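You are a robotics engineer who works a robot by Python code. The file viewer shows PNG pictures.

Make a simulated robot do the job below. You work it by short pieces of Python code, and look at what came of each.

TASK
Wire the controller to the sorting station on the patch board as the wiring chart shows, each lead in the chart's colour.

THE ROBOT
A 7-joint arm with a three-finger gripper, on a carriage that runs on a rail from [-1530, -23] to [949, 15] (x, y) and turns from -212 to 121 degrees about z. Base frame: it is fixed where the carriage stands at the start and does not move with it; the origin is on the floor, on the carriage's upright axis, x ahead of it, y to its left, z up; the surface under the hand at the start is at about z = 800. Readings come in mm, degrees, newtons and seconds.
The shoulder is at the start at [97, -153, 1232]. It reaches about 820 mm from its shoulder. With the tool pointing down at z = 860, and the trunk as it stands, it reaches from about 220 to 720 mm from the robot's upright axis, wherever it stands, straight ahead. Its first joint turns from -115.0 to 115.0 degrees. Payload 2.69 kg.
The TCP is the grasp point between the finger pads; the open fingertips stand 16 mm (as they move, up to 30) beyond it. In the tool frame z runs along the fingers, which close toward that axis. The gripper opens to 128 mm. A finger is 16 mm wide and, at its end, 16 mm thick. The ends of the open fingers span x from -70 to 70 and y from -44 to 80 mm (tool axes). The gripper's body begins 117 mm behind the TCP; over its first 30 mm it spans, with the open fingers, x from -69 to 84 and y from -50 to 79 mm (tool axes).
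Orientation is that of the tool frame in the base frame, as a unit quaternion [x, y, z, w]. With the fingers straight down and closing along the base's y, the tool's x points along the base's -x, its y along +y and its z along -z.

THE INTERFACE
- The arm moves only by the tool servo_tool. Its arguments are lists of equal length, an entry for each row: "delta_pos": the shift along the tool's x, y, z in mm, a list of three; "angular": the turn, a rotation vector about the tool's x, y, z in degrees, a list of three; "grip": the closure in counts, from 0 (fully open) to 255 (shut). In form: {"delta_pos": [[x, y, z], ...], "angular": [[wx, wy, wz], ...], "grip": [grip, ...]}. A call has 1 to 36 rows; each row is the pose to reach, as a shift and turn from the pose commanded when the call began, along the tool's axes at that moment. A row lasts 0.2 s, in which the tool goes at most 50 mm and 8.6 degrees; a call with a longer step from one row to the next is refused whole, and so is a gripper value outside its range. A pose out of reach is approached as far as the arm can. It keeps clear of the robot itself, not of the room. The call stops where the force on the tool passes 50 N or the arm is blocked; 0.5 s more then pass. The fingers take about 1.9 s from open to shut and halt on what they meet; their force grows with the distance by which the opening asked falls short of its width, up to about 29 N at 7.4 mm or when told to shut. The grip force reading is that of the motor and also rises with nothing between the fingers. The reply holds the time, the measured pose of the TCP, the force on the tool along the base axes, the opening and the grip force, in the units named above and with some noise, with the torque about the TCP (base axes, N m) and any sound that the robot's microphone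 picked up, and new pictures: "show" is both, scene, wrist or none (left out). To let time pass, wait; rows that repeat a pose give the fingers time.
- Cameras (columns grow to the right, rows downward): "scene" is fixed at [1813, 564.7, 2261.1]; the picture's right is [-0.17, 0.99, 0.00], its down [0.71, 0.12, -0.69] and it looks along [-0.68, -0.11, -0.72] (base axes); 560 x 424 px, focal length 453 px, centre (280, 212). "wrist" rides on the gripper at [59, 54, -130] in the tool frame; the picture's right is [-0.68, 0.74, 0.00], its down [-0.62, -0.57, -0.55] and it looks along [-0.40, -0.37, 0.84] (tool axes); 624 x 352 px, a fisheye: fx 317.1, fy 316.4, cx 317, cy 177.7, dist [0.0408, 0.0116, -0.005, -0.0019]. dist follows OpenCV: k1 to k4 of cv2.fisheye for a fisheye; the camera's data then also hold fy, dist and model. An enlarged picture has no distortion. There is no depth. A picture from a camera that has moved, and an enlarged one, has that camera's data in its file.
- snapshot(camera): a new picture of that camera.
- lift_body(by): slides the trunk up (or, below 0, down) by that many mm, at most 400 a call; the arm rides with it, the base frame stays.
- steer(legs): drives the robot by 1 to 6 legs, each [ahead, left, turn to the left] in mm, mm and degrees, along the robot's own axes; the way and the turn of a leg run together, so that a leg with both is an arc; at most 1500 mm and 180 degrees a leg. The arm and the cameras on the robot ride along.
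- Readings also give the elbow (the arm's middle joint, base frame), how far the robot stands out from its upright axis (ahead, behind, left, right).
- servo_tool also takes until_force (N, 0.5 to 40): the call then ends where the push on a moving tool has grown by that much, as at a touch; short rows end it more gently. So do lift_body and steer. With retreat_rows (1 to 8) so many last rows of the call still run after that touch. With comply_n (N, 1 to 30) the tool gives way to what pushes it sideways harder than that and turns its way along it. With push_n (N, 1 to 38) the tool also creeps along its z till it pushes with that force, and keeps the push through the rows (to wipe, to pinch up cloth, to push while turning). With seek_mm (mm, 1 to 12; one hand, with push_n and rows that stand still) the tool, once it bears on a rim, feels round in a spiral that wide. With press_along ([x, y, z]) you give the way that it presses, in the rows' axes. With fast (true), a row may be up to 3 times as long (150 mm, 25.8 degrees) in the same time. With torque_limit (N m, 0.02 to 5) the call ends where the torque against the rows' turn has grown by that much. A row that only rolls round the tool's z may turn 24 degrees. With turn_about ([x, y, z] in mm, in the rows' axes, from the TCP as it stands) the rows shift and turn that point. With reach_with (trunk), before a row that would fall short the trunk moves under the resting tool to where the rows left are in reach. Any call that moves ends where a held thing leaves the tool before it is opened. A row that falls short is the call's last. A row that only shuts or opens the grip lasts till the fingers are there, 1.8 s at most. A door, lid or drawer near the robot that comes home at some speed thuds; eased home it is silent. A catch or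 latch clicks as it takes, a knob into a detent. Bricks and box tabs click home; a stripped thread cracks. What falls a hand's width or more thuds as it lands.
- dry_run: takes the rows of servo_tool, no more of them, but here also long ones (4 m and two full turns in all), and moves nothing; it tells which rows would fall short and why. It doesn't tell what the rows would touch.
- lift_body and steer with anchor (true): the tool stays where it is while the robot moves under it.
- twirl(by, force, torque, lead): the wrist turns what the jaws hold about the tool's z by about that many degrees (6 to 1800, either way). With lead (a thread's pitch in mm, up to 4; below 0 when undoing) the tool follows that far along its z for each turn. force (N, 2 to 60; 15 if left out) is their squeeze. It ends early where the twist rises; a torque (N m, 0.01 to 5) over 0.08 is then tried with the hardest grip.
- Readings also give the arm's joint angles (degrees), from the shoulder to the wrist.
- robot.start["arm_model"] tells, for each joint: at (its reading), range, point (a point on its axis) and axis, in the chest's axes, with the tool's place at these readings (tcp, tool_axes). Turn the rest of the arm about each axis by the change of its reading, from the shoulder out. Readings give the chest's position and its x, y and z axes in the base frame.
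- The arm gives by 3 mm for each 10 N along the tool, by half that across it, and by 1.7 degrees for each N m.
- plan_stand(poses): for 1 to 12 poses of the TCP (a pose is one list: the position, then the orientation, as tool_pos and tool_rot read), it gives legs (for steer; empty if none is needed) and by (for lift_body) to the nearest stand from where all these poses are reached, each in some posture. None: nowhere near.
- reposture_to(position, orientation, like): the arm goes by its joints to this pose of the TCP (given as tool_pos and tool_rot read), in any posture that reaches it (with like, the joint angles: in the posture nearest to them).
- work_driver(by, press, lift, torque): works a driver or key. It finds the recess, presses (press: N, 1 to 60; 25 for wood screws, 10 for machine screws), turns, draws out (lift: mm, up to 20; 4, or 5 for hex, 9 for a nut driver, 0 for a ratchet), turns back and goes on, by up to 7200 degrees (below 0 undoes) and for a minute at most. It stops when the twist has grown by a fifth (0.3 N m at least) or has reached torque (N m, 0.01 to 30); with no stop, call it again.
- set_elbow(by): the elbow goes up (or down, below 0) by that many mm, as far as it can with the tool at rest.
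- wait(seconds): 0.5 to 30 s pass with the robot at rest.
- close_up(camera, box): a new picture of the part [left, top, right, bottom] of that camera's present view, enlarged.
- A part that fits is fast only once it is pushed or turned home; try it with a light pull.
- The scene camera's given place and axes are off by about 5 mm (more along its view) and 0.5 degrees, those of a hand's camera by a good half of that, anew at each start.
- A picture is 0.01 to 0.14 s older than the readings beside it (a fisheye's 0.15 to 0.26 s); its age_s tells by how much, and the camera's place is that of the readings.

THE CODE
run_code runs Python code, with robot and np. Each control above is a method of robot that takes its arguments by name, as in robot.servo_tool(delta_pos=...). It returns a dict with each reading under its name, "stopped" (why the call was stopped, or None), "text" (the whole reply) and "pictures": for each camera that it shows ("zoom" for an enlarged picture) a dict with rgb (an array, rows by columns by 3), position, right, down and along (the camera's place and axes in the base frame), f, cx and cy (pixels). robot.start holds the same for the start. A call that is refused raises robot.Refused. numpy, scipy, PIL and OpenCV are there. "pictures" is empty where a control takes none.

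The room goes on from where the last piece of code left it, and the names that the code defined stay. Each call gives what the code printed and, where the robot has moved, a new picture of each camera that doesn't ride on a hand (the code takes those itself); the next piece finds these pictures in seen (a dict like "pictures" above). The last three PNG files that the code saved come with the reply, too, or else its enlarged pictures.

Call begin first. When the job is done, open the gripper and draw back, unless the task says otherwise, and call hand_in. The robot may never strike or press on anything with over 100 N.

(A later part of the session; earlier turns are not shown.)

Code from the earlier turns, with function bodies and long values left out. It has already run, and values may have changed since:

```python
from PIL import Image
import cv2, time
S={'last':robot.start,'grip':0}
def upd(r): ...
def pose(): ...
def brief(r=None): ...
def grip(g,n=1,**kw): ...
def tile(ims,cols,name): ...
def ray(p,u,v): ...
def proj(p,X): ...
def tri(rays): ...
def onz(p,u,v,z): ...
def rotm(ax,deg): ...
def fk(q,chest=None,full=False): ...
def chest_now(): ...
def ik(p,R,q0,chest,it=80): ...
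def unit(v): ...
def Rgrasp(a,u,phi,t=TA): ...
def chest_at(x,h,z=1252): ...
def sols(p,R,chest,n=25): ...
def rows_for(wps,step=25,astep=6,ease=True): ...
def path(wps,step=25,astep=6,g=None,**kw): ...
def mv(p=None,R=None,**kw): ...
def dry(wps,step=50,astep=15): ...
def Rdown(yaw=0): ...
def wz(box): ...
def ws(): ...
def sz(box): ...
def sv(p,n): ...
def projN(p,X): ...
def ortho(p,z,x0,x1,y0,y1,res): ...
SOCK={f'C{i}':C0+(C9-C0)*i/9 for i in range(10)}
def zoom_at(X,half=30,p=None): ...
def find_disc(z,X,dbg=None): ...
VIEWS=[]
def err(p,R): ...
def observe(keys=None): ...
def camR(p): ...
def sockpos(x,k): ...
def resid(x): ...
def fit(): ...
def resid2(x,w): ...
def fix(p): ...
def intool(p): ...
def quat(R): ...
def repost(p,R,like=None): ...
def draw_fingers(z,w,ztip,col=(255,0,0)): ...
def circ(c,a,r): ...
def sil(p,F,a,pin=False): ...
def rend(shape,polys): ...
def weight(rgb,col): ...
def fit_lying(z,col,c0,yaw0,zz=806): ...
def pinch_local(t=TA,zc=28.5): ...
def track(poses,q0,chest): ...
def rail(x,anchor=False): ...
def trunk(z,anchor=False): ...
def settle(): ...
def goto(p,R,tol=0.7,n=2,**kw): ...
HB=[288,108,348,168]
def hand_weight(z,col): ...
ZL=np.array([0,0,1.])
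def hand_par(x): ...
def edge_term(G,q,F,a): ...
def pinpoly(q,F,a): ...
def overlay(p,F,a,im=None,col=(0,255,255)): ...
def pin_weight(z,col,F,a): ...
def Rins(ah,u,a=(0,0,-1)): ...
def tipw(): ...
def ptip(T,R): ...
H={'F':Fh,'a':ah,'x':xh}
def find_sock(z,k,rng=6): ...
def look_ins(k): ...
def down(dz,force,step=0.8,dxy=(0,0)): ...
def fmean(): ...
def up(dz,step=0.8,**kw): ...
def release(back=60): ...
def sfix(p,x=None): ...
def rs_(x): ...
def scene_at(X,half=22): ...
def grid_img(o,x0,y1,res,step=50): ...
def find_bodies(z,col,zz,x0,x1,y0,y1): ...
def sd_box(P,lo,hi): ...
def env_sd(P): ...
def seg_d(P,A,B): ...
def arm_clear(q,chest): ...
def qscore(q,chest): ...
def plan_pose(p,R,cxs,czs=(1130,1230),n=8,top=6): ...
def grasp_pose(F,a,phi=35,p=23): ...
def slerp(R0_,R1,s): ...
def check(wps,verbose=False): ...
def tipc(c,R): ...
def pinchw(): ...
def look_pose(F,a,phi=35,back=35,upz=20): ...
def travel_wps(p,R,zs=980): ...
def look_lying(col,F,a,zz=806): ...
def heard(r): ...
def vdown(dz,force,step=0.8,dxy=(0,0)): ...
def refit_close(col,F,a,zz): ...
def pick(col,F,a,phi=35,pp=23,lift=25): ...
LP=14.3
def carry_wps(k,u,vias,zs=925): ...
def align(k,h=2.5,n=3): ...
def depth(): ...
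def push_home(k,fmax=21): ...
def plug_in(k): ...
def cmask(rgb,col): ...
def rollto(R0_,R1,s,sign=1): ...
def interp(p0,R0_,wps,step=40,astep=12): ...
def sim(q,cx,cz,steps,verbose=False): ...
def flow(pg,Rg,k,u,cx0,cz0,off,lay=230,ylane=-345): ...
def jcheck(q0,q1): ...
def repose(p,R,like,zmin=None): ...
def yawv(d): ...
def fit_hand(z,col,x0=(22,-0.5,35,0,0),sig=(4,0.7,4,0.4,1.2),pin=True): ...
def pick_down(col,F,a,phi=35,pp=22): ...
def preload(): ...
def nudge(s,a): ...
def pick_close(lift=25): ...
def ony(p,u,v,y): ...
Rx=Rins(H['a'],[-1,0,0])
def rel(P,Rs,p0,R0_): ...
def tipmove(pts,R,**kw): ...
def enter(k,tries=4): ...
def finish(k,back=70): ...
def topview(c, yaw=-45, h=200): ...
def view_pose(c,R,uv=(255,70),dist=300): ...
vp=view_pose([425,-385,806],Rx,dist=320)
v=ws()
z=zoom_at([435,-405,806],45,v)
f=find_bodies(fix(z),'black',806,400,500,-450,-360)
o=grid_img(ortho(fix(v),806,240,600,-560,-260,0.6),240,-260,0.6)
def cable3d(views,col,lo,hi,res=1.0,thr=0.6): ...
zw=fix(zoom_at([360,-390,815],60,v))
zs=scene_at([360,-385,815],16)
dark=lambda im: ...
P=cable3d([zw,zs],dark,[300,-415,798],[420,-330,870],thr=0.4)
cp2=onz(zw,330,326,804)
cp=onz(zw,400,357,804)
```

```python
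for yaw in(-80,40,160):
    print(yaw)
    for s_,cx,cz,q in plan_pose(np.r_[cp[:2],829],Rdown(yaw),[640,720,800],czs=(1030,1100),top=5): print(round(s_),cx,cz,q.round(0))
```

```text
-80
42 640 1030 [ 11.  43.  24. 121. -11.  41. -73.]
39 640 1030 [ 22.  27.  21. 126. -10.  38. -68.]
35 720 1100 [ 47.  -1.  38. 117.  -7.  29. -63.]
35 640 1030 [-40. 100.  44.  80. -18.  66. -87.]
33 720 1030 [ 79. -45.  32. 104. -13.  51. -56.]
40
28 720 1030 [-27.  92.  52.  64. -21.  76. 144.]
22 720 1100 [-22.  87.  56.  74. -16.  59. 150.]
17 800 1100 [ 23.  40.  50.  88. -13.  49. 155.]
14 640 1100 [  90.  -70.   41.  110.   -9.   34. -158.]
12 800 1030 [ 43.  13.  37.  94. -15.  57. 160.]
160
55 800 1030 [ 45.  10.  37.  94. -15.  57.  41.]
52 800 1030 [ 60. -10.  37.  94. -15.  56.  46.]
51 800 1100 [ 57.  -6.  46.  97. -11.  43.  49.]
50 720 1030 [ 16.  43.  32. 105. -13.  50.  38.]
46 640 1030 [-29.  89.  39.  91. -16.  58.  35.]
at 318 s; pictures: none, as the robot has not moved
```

```python
p,R=pose(); mv(p+[0,-20,130],R); rail(780); trunk(1110); brief()
Rv=Rdown(-80)
for s_,cx,cz,q in plan_pose(np.r_[cp[:2],829],Rv,[780],czs=(1110,),top=3): print(round(s_),cx,cz,q.round(0))
if repose([420,-390,985],Rv,[50,0,30,100,-10,55,-60]):
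    w=[(np.r_[cp[:2],900],Rv),(np.r_[cp[:2],850],Rv)]
    if check(w): path(w,g=200,step=15); settle(); brief()
    z=fix(wz([235,60,405,230])); im=draw_fingers(z,S['last']['grip_width'],[49],(255,0,255)); tile([im,scene_at([380,-390,830],25)['rgb']],2,'a.png')
```

```text
t 323.4 pos [520.9, -389.3, 970.3] rot [0.25, 0.918, 0.068, 0.299] F [0.0, 0.3, 0.0] w 25.0 gf 0.0 J [48.9, 3.1, 33.7, 99.6, -130.1, -91.7, 84.0] stop None
56 780 1110 [  6.  60.  54.  81. -14.  52. -89.]
53 780 1110 [ 21.  42.  49.  93. -11.  44. -83.]
46 780 1110 [ 63. -17.  46. 101. -10.  38. -65.]
repose [ 49.  -5.  20. 106. -17.  64. -72.] 0.1 clear(env,zmin,arm,self) [ 91. 925. 254. 158.]
t 327.7 pos [421.2, -390.1, 984.8] rot [0.642, 0.767, -0.001, 0.0] F [-0.4, -0.2, -0.3] w 25.0 gf 0.1 J [50.8, -7.3, 19.3, 105.6, -17.6, 64.4, -71.7] stop None
dry: every row is in reach | own: err 0.0 clear [170. 172.] min|j6| 41.0 end [ 53.  -5.  42. 103. -11.  41. -69.]
t 330.9 pos [367.4, -392.6, 849.5] rot [0.642, 0.767, -0.001, 0.0] F [0.7, -0.1, 0.7] w 28.0 gf 0.2 J [52.8, -4.5, 41.9, 103.3, -10.5, 40.4, -69.3] stop None
at 331 s; pictures: scene, a.png
```

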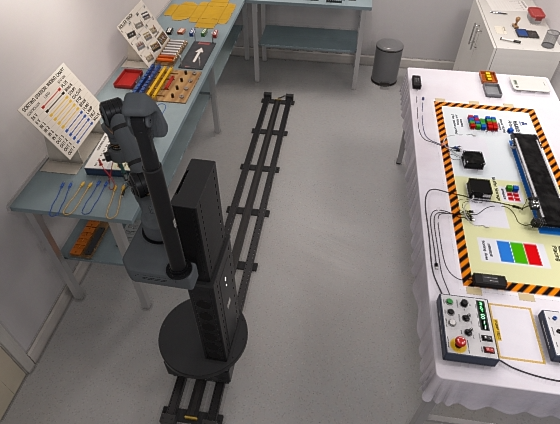

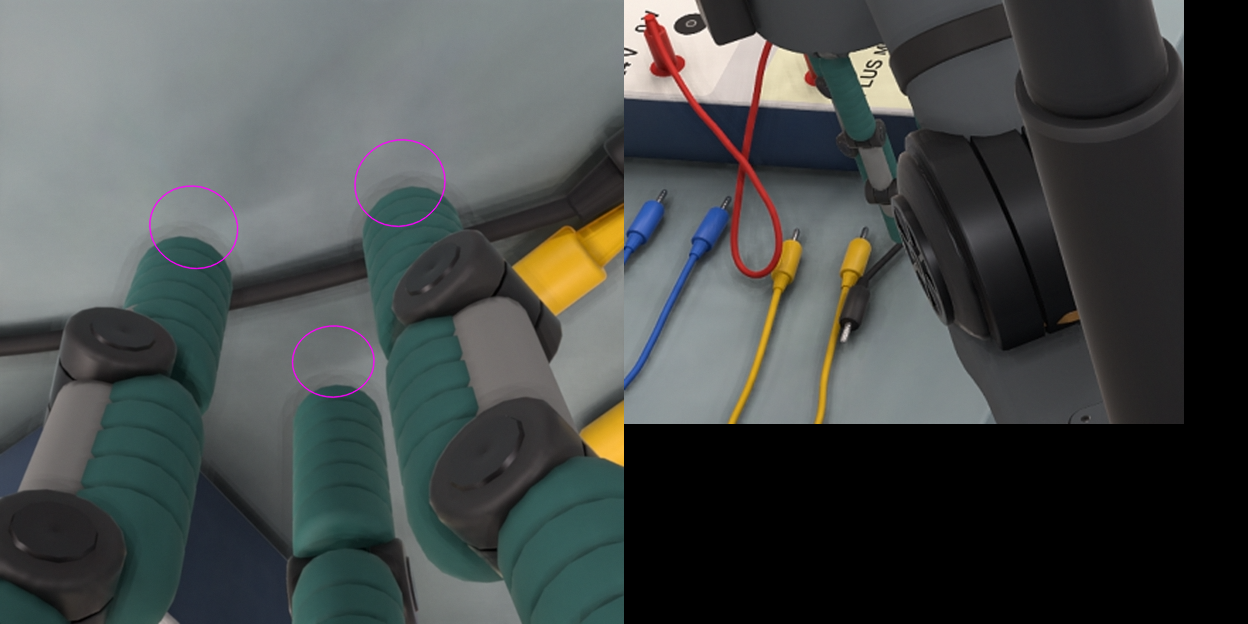

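```python
c2=cp[:2]+yawv(70)[:2]*3.5
mv(np.r_[c2,838],Rv,step=5,until_force=5); r=vdown(12,4,1.0); print(pose()[0],bool(r['stopped']))
up(0.5)
r=grip(243,2); brief()
p,R=pose(); mv(p+[0,8,30],R,step=6); mv(p+[0,25,75],R,step=8); settle(); brief()
sv(ws(),'a.png')
```

```text
[ 369.3 -390.6  829.3] True
t 336.4 pos [368.5, -390.1, 830.6] rot [0.646, 0.763, 0.0, 0.0] F [0.0, -0.1, 0.1] w 7.0 gf 3.7 J [52.5, -4.2, 44.5, 103.8, -9.5, 36.7, -67.8] stop None
t 340.5 pos [367.9, -365.5, 908.7] rot [0.645, 0.764, 0.003, 0.002] F [0.7, -0.2, -0.2] w 6.8 gf 2.9 J [54.6, -4.0, 31.8, 105.6, -12.8, 49.9, -74.1] stop None
at 341 s; pictures: scene, a.png
```

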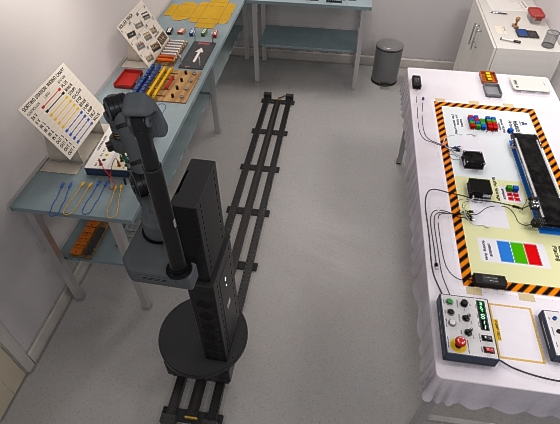

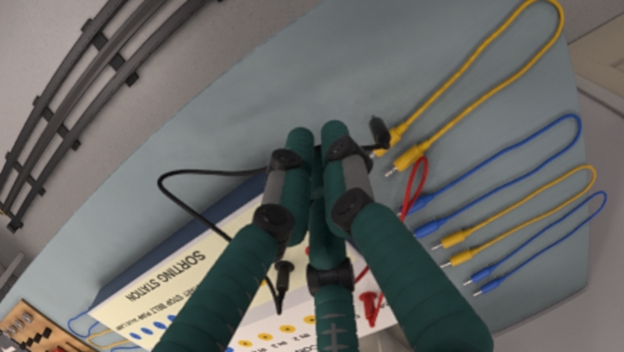

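```python
Rv2=Rdown(-38)
w=[([440,-355,905],Rdown(-55)),([500,-347,900],Rv2)]
if check(w): path(w,step=10,astep=4); upd(robot.wait(seconds=2)); brief()
im1=ws()['rgb']
w=[([500,-347,882],Rv2),([478,-354,852],Rv2),([450,-363,833],Rv2)]
if check(w): path(w,step=5); settle(); brief()
tile([im1,ws()['rgb']],2,'a.png')
```

```text
dry: every row is in reach | own: err 0.0 clear [232. 104.] min|j6| 31.0 end [ 52. -16.  18. 136.  -8.  31. -97.]
t 347.1 pos [498.2, -348.2, 897.4] rot [0.327, 0.945, -0.001, -0.002] F [0.4, -0.2, 0.1] w 6.8 gf 2.7 J [52.4, -15.9, 18.2, 135.9, -8.1, 29.9, -96.2] stop None
dry: every row is in reach | own: err 0.0 clear [186. 103.] min|j6| 21.0 end [ 55. -14.  35. 126.  -5.  21. -99.]
t 352.2 pos [451.6, -360.9, 833.2] rot [0.323, 0.947, 0.0, -0.001] F [0.5, 0.1, 0.5] w 6.8 gf 2.3 J [54.8, -13.8, 35.3, 126.9, -5.8, 20.7, -98.7] stop None
at 352 s; pictures: scene, a.png
```

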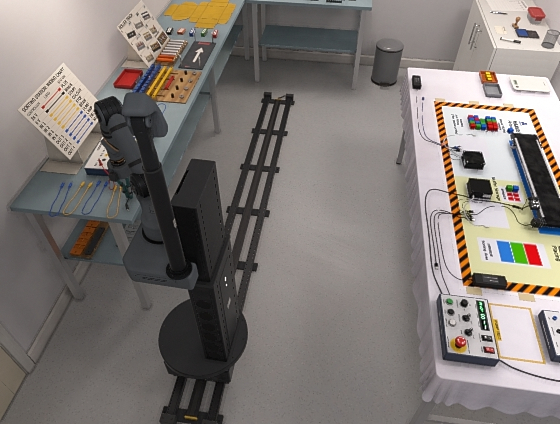

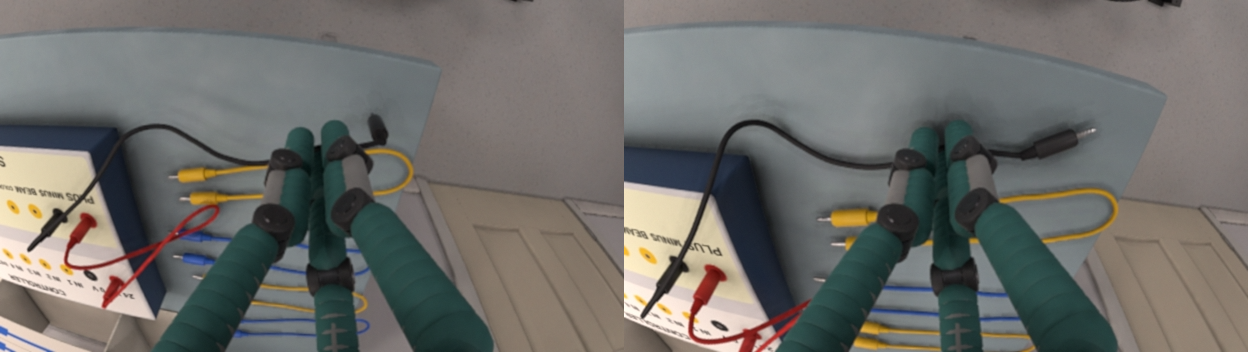

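```python
grip(205,2); p,R=pose(); mv(p+[0,0,25],R,step=6); mv(p+[0,0,110],R); upd(robot.wait(seconds=2)); brief()
v=ws(); z=fix(zoom_at([515,-350,806],45,v))
f=find_bodies(z,'black',806,470,570,-400,-310)
o=grid_img(ortho(fix(v),806,240,600,-560,-260,0.6),240,-260,0.6)
tile([o,overlay(z,f[0][0],f[0][1]) if f else z['rgb']],2,'a.png')
F,a=f[0][:2]
```

```text
t 357.7 pos [450.4, -362.9, 944.8] rot [0.323, 0.947, 0.0, -0.001] F [-0.4, 0.1, 0.5] w 24.9 gf 0.0 J [54.8, -14.0, 17.4, 120.3, -13.2, 49.2, -106.5] stop None
Traceback (most recent call last):
  File "code64", line 7, in <module>
    F,a=f[0][:2]
        ~^^^
IndexError: list index out of range
at 358 s; pictures: scene, a.png
```

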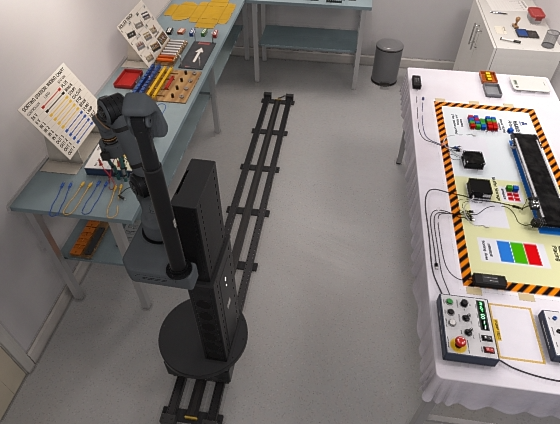

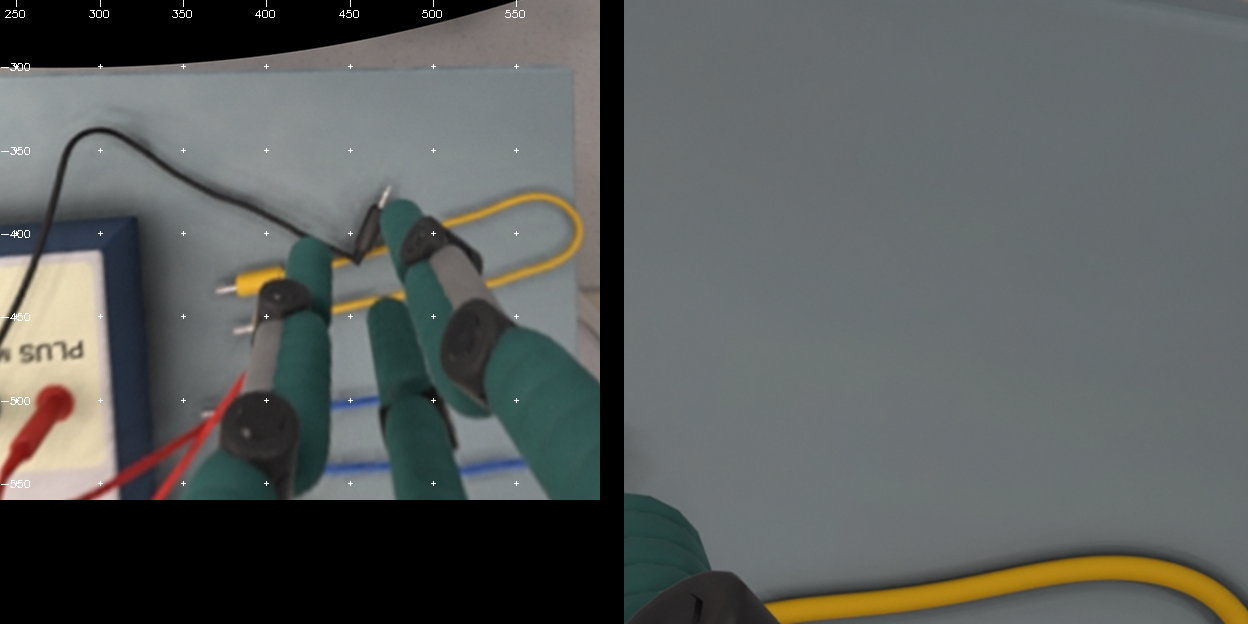

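```python
p,R=pose(); mv(p+[-10,-45,-20],R); settle()
v=ws(); z=fix(zoom_at([450,-400,806],55,v))
f=find_bodies(z,'black',806,430,500,-430,-360)
o=grid_img(ortho(z,805,380,520,-460,-340,0.225),380,-340,0.225,10)
tile([o,overlay(z,f[0][0],f[0][1]) if f else z['rgb']],2,'a.png')
```

```text
black centre,yaw [ 463.37 -395.11   64.44] q 0.89 0.8
at 359 s; pictures: scene, a.png
```

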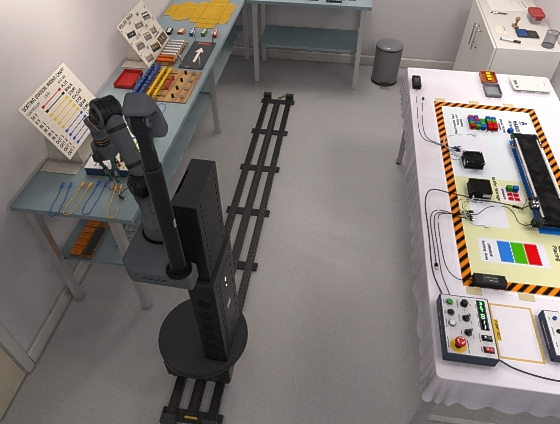

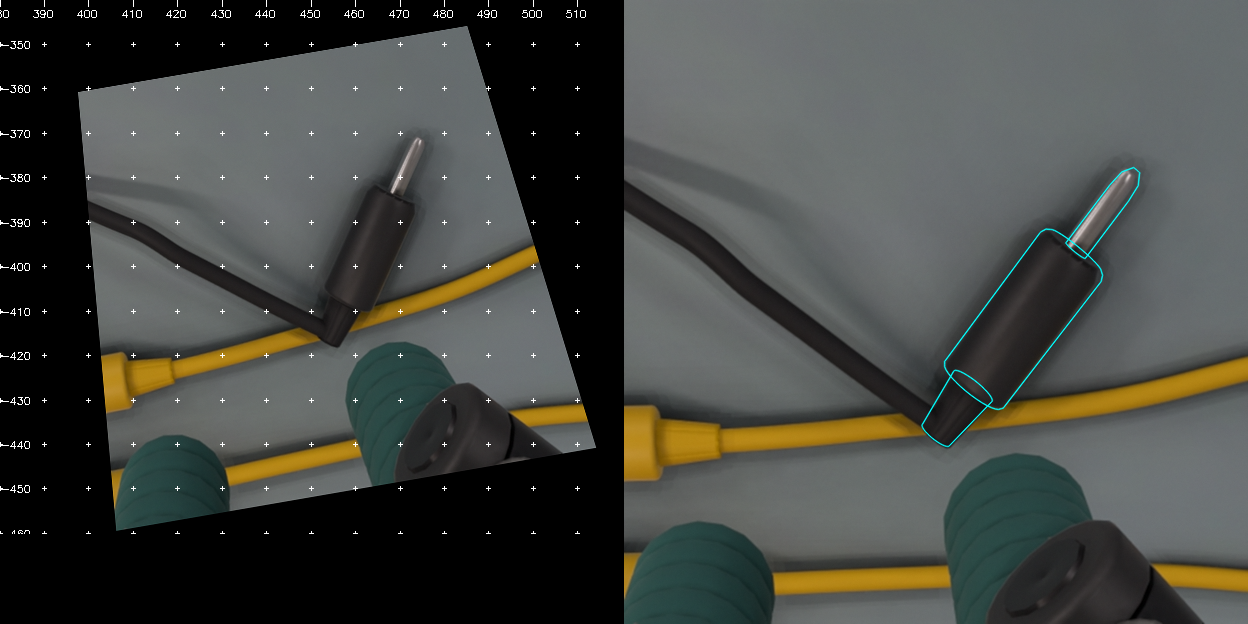

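```python
F,a=f[0][:2]
pg,Rg=grasp_pose(F,a,40,7)
F0=np.array([495,-348,806.]);pg0,Rg0=grasp_pose(F0,yawv(0),40,7)
Hs=dict(H);H['F'],H['a']=hand_par([21,-0.7,40,0,0])
def flow2(pg0,Rg0,k,u,via,off=200):
    Ri=Rins(H['a'],u);K=SOCK[k];T0=pg0+Rg0@(H['F']+H['a']*LP);T1=np.r_[T0[:2],900];T2=np.array(via,float)
    return [('p',[ptip(T1,Rg0)]+[ptip(T1+(T2-T1)*s,rollto(Rg0,Ri,s)) for s in(.25,.5,.75,1)]),('rail',K[0]+off),('p',[ptip(K+[0,0,70],Ri),ptip(K,Ri)])]
res=[]
for cx0 in (250,400,550,650):
  for cz0 in (1130,1230):
    ch=chest_at(cx0,-89,cz0)
    for q in [q for q in sols(pg,Rg,ch,12) if q[5]<0][:4]:
        s_,qe=sim(q,cx0,cz0,[('p',[(pg0,Rg0)])]+flow2(pg0,Rg0,'C1',[-1,0,0],[420,-480,950],150))
        res.append((s_,cx0,cz0,q,qe))
res.sort(key=lambda t:-t[0])
for s_,cx0,cz0,q,qe in res[:8]: print(round(s_),cx0,cz0,q.round(0),qe.round(0))
```

```text
19 650 1230 [  38.  -12.   97.   41. -142. -113. -112.] [  40.   -5.   74.   66. -122.  -81.   88.]
19 550 1230 [  22.   -3.   88.   67. -148.  -90. -120.] [  35.    1.   74.   66. -123.  -82.   87.]
18 250 1130 [  34.  -59.   74.   68. -115.  -92.  -93.] [  48.  -15.   60.   71. -119.  -90.   98.]
6 550 1130 [  60.  -53.   77.   62. -130. -109. -102.] [  54.  -23.   61.   68. -118.  -90.  100.]
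1 650 1130 [  -5.   43.   84.   45. -145. -126. -115.] [  14.   29.   62.   65. -121.  -99.   96.]
-3 250 1230 [ -28.   23.   86.   73. -132.  -81. -115.] [  27.   12.   75.   65. -123.  -84.   87.]
-4 400 1230 [  27.  -31.   86.   73. -132.  -81. -116.] [  39.   -4.   74.   66. -122.  -81.   88.]
-4 400 1230 [  25.  -28.   85.   75. -133.  -80. -117.] [  39.   -4.   74.   66. -122.  -81.   88.]
at 359 s; pictures: none, as the robot has not moved
```

```python
H.update(Hs)
p,R=pose(); mv([450,-400,980],R); trunk(1220); rail(550); brief()
pl_,Rl=look_pose(F,a,40,back=25,upz=28)
if repose(pl_+[0,0,170],Rl,[45,-35,60,75,-130,-100,-100]):
    if check([(pl_,Rl)]):
        mv(pl_+[0,0,40],Rl,g=210); mv(pl_,Rl,step=8,until_force=4); brief()
        F,a,q,im=look_lying('black',F,a); tile([im,ws()['rgb']],2,'a.png')
```

```text
t 364.4 pos [223.7, -404.9, 1093.1] rot [0.319, 0.948, 0.0, -0.002] F [-0.2, -0.2, 0.2] w 24.9 gf 0.0 J [53.0, -15.2, 17.9, 108.5, -17.2, 62.8, -107.7] stop None
repose [  38.  -25.   61.   68. -127. -125.  -96.] 0.0 clear(env,zmin,arm,self) [ 28. 985. 162. 168.]
not done
at 364 s; pictures: scene
```

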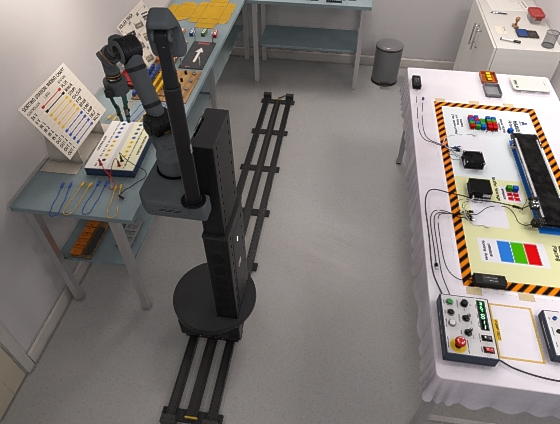

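```python
rail(700)
p,R=pose();w=[([520,-430,1100],R)]
if check(w): path(w)
Rm=Rgrasp(yawv(30),[0,0,1],50)
if repose([580,-400,1040],Rm,[45,-20,50,90,-130,-90,-100]):
    rail(560); brief()
    w=[(pl_+[0,0,110],Rl),(pl_+[0,0,40],Rl)]
    if check(w+[(pl_,Rl)]):
        path(w,g=210); mv(pl_,Rl,step=8,until_force=4); brief()
        F,a,q,im=look_lying('black',F,a); tile([im,ws()['rgb']],2,'a.png')
```

```text
dry: every row is in reach | own: err 0.0 clear [417.  97.] min|j6| 59.0 end [ 38. -22.   6. 124. -16.  59. -85.]
repose [  49.  -24.   38.  106. -132.  -85. -104.] 0.1 clear(env,zmin,arm,self) [135. 995. 317.  98.]
t 372.5 pos [581.7, -400.5, 1039.5] rot [0.94, 0.0, 0.296, -0.17] F [0.2, 0.2, 0.2] w 24.9 gf 0.1 J [45.8, -20.4, 37.9, 107.3, -132.9, -84.0, -105.6] stop None
t 374.1 pos [446.8, -401.8, 1039.7] rot [0.94, 0.0, 0.296, -0.17] F [-0.6, 1.1, 0.4] w 24.9 gf 0.1 J [45.8, -20.4, 37.9, 107.3, -133.0, -84.0, -105.6] stop None
dry: every row is in reach | own: err 0.2 clear [ 69. 160.] min|j6| 93.0 end [  30.  -13.   89.   51. -138. -110. -109.]
t 378.3 pos [440.1, -441.0, 860.1] rot [0.866, 0.268, 0.286, -0.311] F [0.0, 0.0, 0.6] w 22.3 gf 0.1 J [29.3, -12.2, 88.2, 51.1, -137.9, -109.9, -108.8] stop None
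lying [ 444.86 -425.11   32.94] q 0.95 moved [-13.2 -34.7   0. ]
at 379 s; pictures: scene, a.png
```

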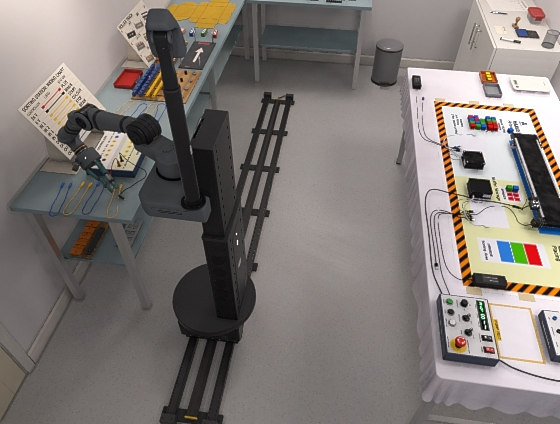

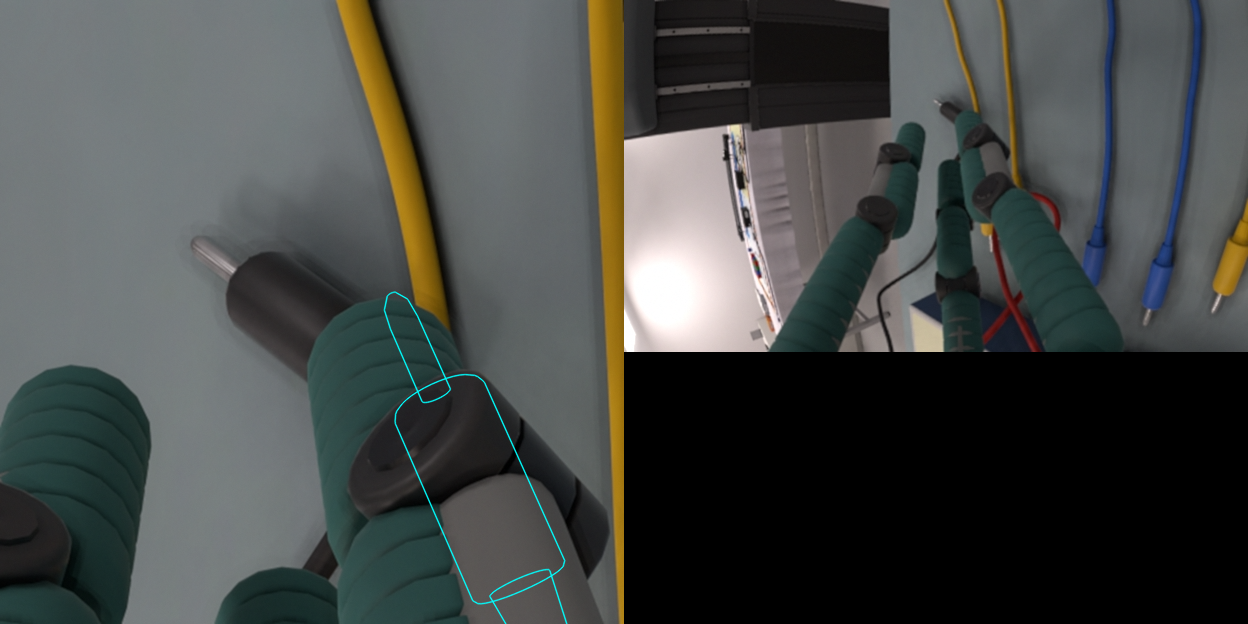

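```python
F,a=f[0][:2]
F2,a2,q,z,im=refit_close('black',F,a,806); print(F2-F,q)
F=F2; pg,Rg=grasp_pose(F,a,40,8); d=pg-z['tcp']; p,R=pose()
path([(p+d+[0,0,20],Rg)],step=8); r=mv(p+d+[0,0,6],Rg,step=3,until_force=4)
F2,a2,q,z,im1=refit_close('black',F,a,806); print(F2-F,q, pg-z['tcp'])
r=vdown(10,4,0.8); print(pose()[0]-pg,bool(r['stopped'])); grip(219,1); preload(); print(pose()[0]-pg,S['last']['wrist_force'])
z=wz([268,80,388,200]); tile([im1,z['rgb']],2,'a.png')
```

```text
[-0.71 -2.57  0.  ] 0.7295983
[0.54 1.73 0.  ] 0.9339527 [-1.02 -1.47 -7.26]
[0.47 0.08 1.95] True
[1.87 1.68 1.35] [-0.5, -1.5, 6.1]
at 388 s; pictures: scene, a.png
```

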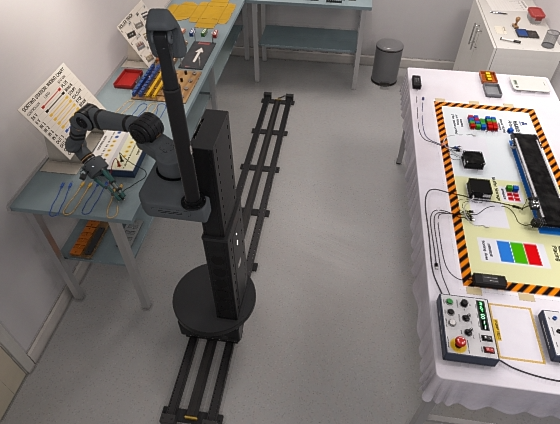

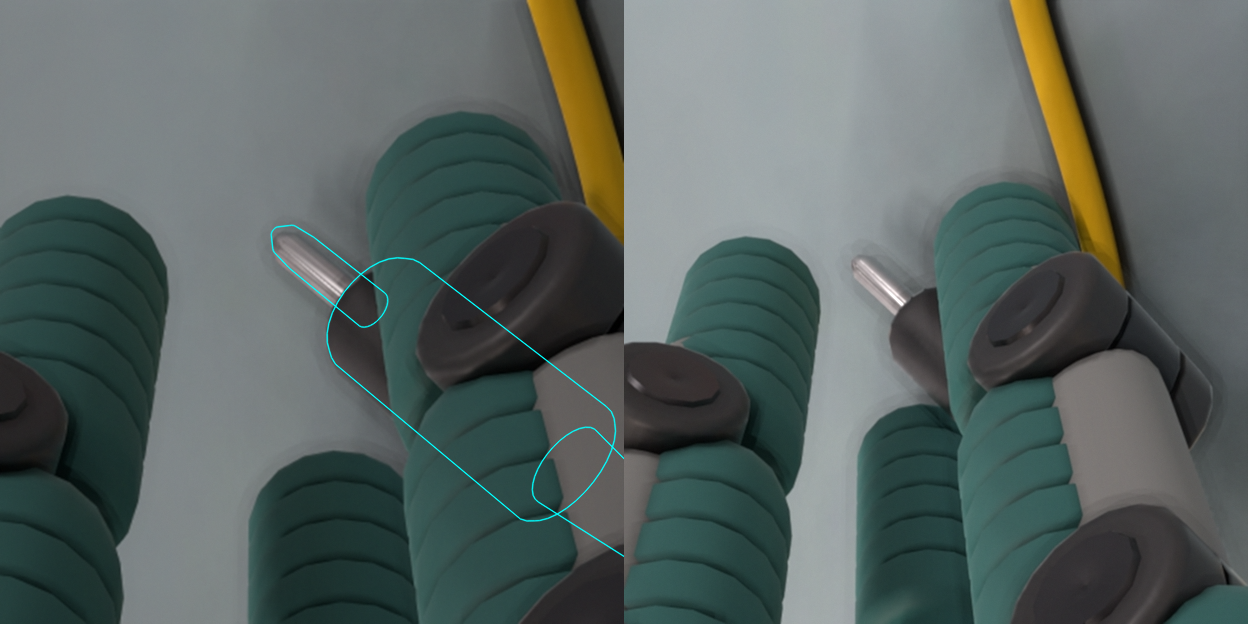

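```python
r=grip(255,2); print(r['grip_width'],r['grip_force'])
if 13<r['grip_width']<17.5:
    p,R=pose(); mv(p+[0,0,20],R,step=5); print(S['last']['grip_width'])
    im0=wz(HB)['rgb']
    pg0,Rg0=grasp_pose(np.array([480,-348,806.]),yawv(-5),40,8)
    w=[(pg0+[0,0,25],Rg0),(pg0+[0,0,6],Rg0)]
    if check(w):
        path(w,step=8,astep=4); r=vdown(10,4,0.8); print(pose()[0]-pg0,bool(r['stopped']))
        r=grip(217,2); print(r['grip_width']); upd(robot.wait(seconds=1))
        F2,a2,q,z,im1=refit_close('black',np.array([480,-348,806.]),yawv(-5),806); print(F2,q)
        tile([im0,im1],2,'a.png')
```

```text
15.9 29.2
15.9
dry: every row is in reach | own: err 0.1 clear [ 89. 150.] min|j6| 51.0 end [  61.  -19.   77.  115. -104.  -51. -151.]
[-1.28  2.87  0.55] True
18.5
[ 475.57 -347.89  806.  ] 0.9196994
at 400 s; pictures: scene, a.png
```

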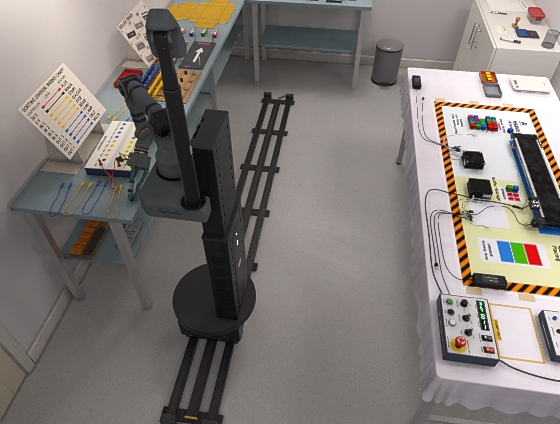

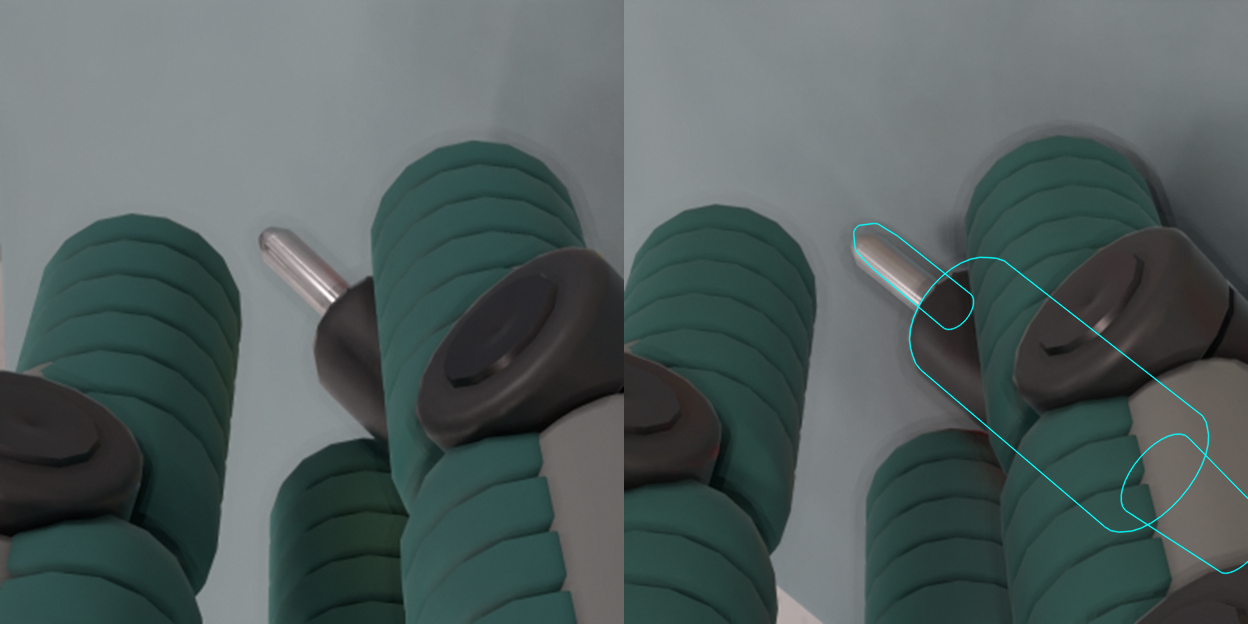

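```python
def slide_to(col,F,a,phi,pp,n=3):
    zz=F[2]
    for i in range(n):
        F2,a2,q,z,im=refit_close(col,F,a,zz); F=F2
        pg2,Rg=grasp_pose(F2,a,phi,pp); d=pg2-z['tcp']
        print('q',round(q,2),'along',round(d@a,1),'lat',round(d@np.cross(ZL,a),1),'dz',round(d[2],1),'yaw',round(np.degrees(np.arctan2(a2[1],a2[0])),1))
        if q<0.55: break
        if abs(d@a)<1.3 and i>0: break
        if i==n-1: break
        p,R=pose(); mv(p+a*(d@a)+[0,0,d[2]+1.8],Rg,step=3,astep=2)
    H.update(col=col,pp=pp+1,phi=phi,im0=im)
    return F
a=yawv(-5); up(1.5); grip(213,2)
F=slide_to('black',F2,a,37,19.5)
Image.fromarray(H['im0']).save('a.png')
```

```text
q 0.91 along -15.6 lat -1.7 dz -0.2 yaw -4.9
q 0.82 along 1.0 lat -2.5 dz -2.3 yaw -4.9
at 403 s; pictures: scene, a.png
```

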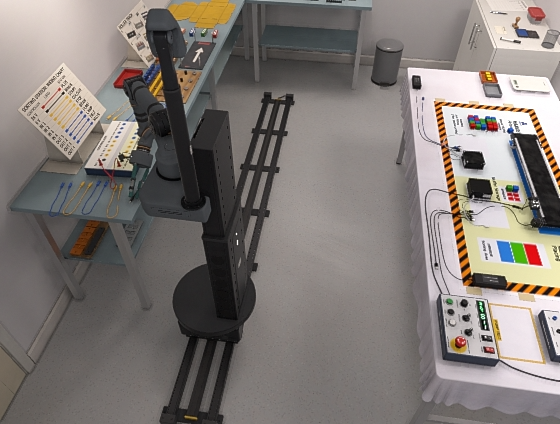

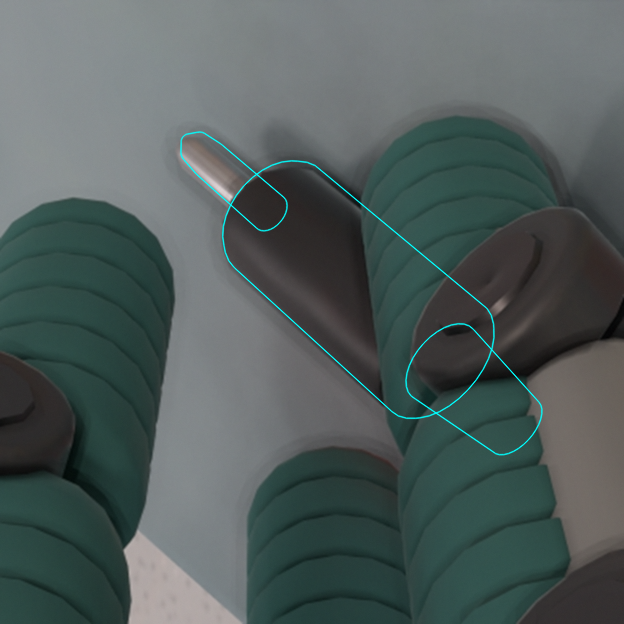

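```python
r=vdown(5,4,0.7,dxy=a[:2]*0.8); grip(219,1); vdown(3,4,0.5); preload(); print(pose()[0],S['last']['wrist_force'])
if pick_close():
    def carry2(k,u,via,sign=1,zs=925):
        p,R=pose();Ri=Rins(H['a'],u);H['R']=Ri;K=SOCK[k];T0=tipw()
        pts=[np.r_[T0[:2],max(T0[2],zs-30)]]+[np.array(v,float) for v in via]+[np.r_[K[:2],zs]]
        L=np.r_[0,np.cumsum([np.linalg.norm(b-a_) for a_,b in zip(pts,pts[1:])])];w=[ptip(pts[0],R)]
        for s in np.linspace(0,1,11)[1:]:
            T=np.array([np.interp(s*L[-1],L,[q[i] for q in pts]) for i in range(3)]);w.append(ptip(T,rollto(R,Ri,min(1,s*1.25),sign)))
        return w+[ptip(K+[0,0,8],Ri)]
    wps=carry2('C1',[-1,0,0],[[440,-420,950],[400,-540,950]],zs=940); check(wps)
```

```text
[ 439.4 -343.   830.2] [-1.7, -1.2, 6.9]
closed w 15.5 29.1 [-0.6, 0.8, 2.9]
lifted w 15.5
hand [21.13 -0.5  37.54 -0.07 -0.43] 0.95
dry: would fall short: row 20, 21, 22 (row 20: the arm is stretched; short by 31.0 mm and 0.0 degrees; no clear posture reaches the last pose from here; it does with the tool turned by [-10.0, 8.0, -8.0] degrees about the base axes; with reach_with the robot looks for a place from which the rows are in reach) | own: err 21.7 clear [134. 123.] min|j6| 58.0 end [  39.    6.   92.   16. -113. -120.  114.]
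at 412 s; pictures: scene, a.png
```

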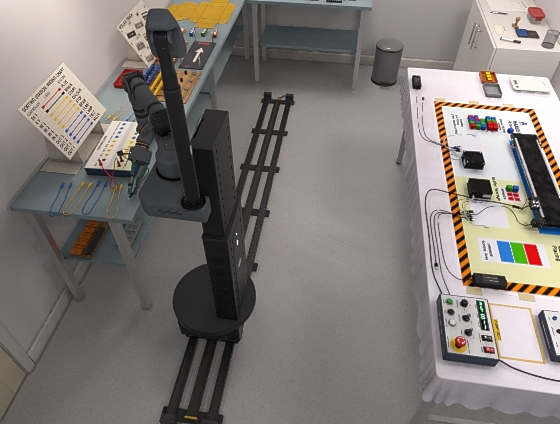

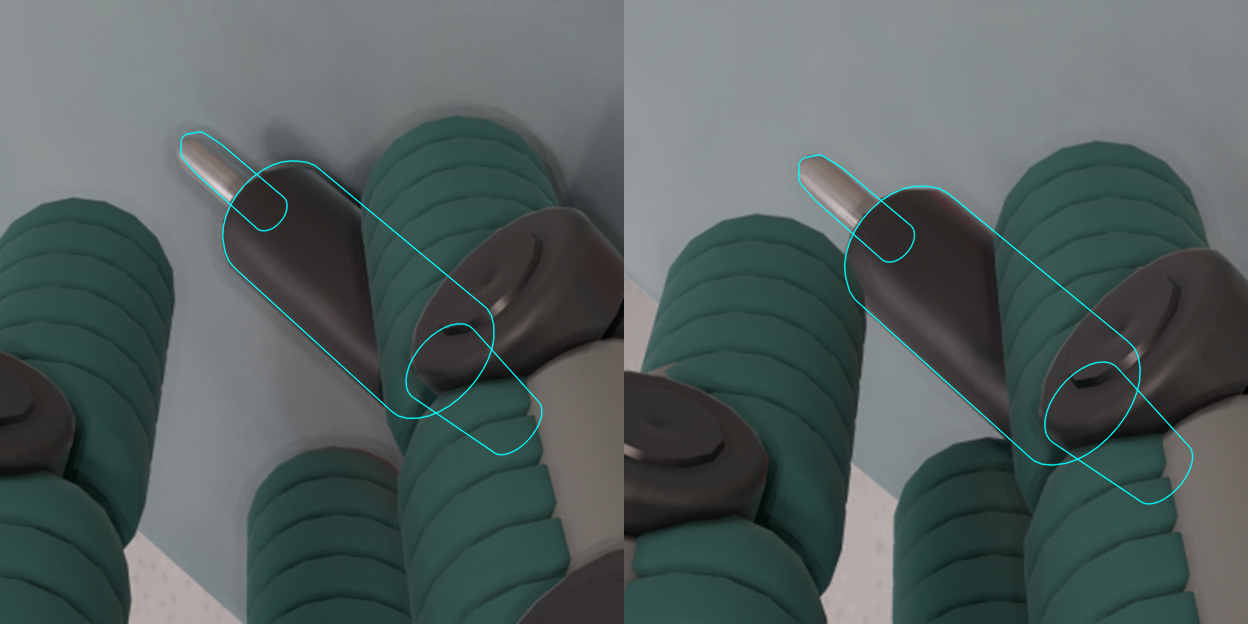

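```python
def swing(pts,u,sign=1):
    p,R=pose();Ri=Rins(H['a'],u);H['R']=Ri
    pts=[np.array(v,float) for v in pts];L=np.r_[0,np.cumsum([np.linalg.norm(b-a_) for a_,b in zip(pts,pts[1:])])];w=[ptip(pts[0],R)]
    for s in np.linspace(0,1,9)[1:]:
        T=np.array([np.interp(s*L[-1],L,[q[i] for q in pts]) for i in range(3)]);w.append(ptip(T,rollto(R,Ri,s,sign)))
    return w
T=tipw(); wps=swing([[T[0],T[1]-10,910],[470,-420,950],[430,-540,950]],[-1,0,0])
if check(wps):
    path(wps,step=15,astep=5); rail(430); settle(); brief(); print(tipw())
    tile([ws()['rgb'],scene_at([350,-480,870],40)['rgb']],2,'a.png')
```

```text
dry: every row is in reach | own: err 0.1 clear [133. 111.] min|j6| 58.0 end [  37.   -4.   52.   84. -123.  -83.   92.]
t 424.2 pos [275.5, -541.6, 1003.8] rot [0.243, 0.915, 0.085, 0.311] F [-1.1, 0.8, -0.1] w 15.5 gf 28.7 J [36.5, -3.7, 51.6, 85.3, -123.3, -82.2, 91.5] stop None
[ 299.85 -541.73  950.74]
at 424 s; pictures: scene, a.png
```

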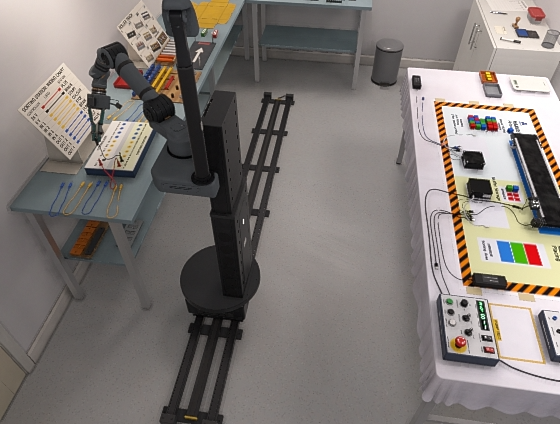

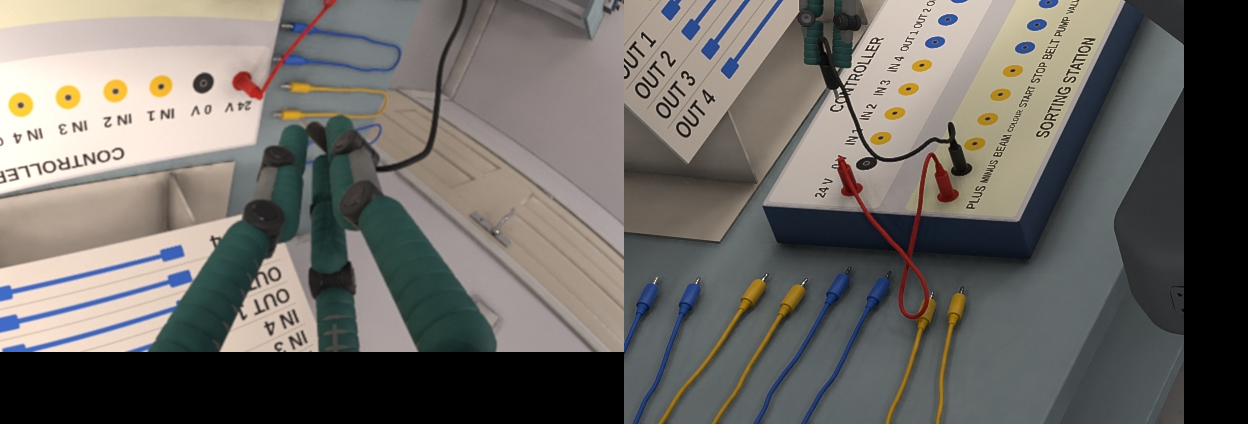

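```python
K=SOCK['C1']
tipmove([K+[-5,0,75],K+[0,0,8]],H['R'],step=12); brief()
im=align('C1'); tile([im,scene_at([320,-500,870],36)['rgb']],2,'a.png')
```

```text
dry: every row is in reach | own: err 0.1 clear [164. 226.] min|j6| 82.0 end [  37.   -2.   70.   68. -124.  -82.   90.]
t 426.6 pos [242.8, -559.4, 909.6] rot [0.243, 0.915, 0.085, 0.312] F [0.6, 0.2, -0.1] w 15.5 gf 28.6 J [36.9, -2.1, 70.8, 67.5, -124.2, -81.7, 89.3] stop None
C1 tip-sock [-2.67 -0.09  7.28] q 0.46 sock dev [ 0.8 -0.7  0. ] cam-read [ 0.1 -0.3  0.1] axis [-0.    0.01 -1.  ]
C1 tip-sock [1.66 0.06 2.76] q 0.39 sock dev [ 1.1 -0.1  0. ] cam-read [-0.4 -0.5 -0.2] axis [ 0.   -0.01 -1.  ]
C1 tip-sock [0.78 0.32 2.34] q 0.42 sock dev [0.4 0.3 0. ] cam-read [0.7 0.9 0.4] axis [ 0.  0. -1.]
at 429 s; pictures: scene, a.png
```

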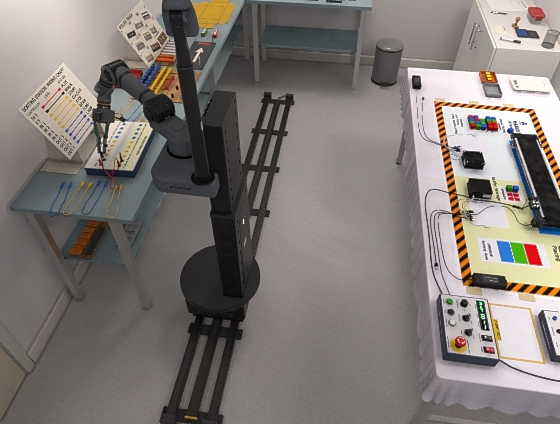

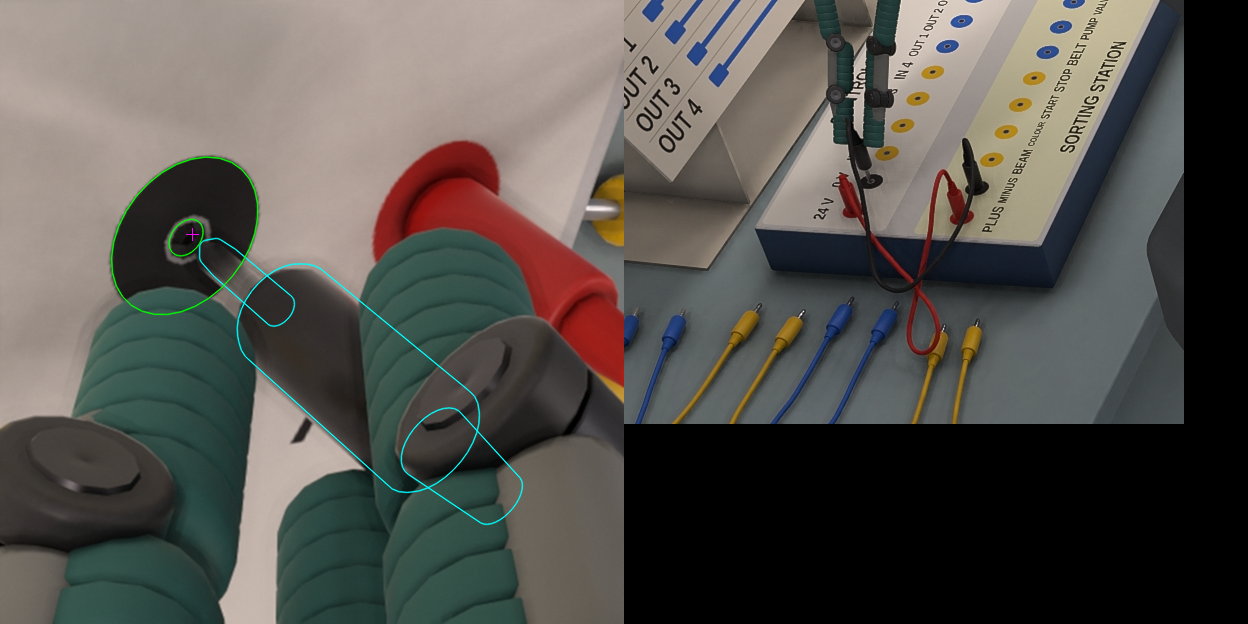

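```python
def push_home(k,fmax=21):
    snap=False
    for i in range(7):
        f=np.array(S['last']['wrist_force'])
        r=vdown(3.5 if i<3 else 2,max(min(fmax-f[2],14),2),0.7); f=fmean(); h=heard(r)+heard(S['last'])
        print(' push depth',round(depth(),1),'F',f.round(1),h)
        if any('snap' in t for t in h): snap=True
        if snap or f[2]>fmax-2 or np.linalg.norm(f[:2])>9: break
    if snap:
        for i in range(3):
            if f[2]>14.5: break
            r=vdown(max((17-f[2])/2.8,1),10,0.7); f=fmean(); print(' seat depth',round(depth(),1),'F',f.round(1),heard(r))
        up(max((f[2]-2)/2.8,0.5)); f=fmean(); print(' eased',round(depth(),1),f.round(1))
    return snap
finish('C1')
```

```text
enter depth -5.6 F [1.5, -1.4, 3.0] free []
 push depth -8.3 F [0.6 0.9 7. ] []
 push depth -9.8 F [ 1.2 -0.9 11.9] []
 push depth -12.0 F [ 0.6  0.7 10. ] ['heard: snap']
 seat depth -12.2 F [ 2.3  1.1 18.6] []
 eased -12.2 [ 0.8 -0.8  2.8]
C1 tip-sock [ -0.73   0.22 -13.41] q 0.28 sock dev [ 0.6 -0.8  0. ] cam-read [-0.4 -0.3 -1.3] axis [ 0.  0. -1.]
open F [-0.8, 0.2, 2.1] 20.5
t 446.0 pos [197.9, -561.3, 954.8] rot [0.242, 0.916, 0.089, 0.309] F [-0.1, -0.2, 0.2] w 25.3 gf 0.0 J [38.4, -0.2, 70.5, 54.9, -121.6, -98.2, 100.3] stop None
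at 446 s; pictures: scene, a.png
```

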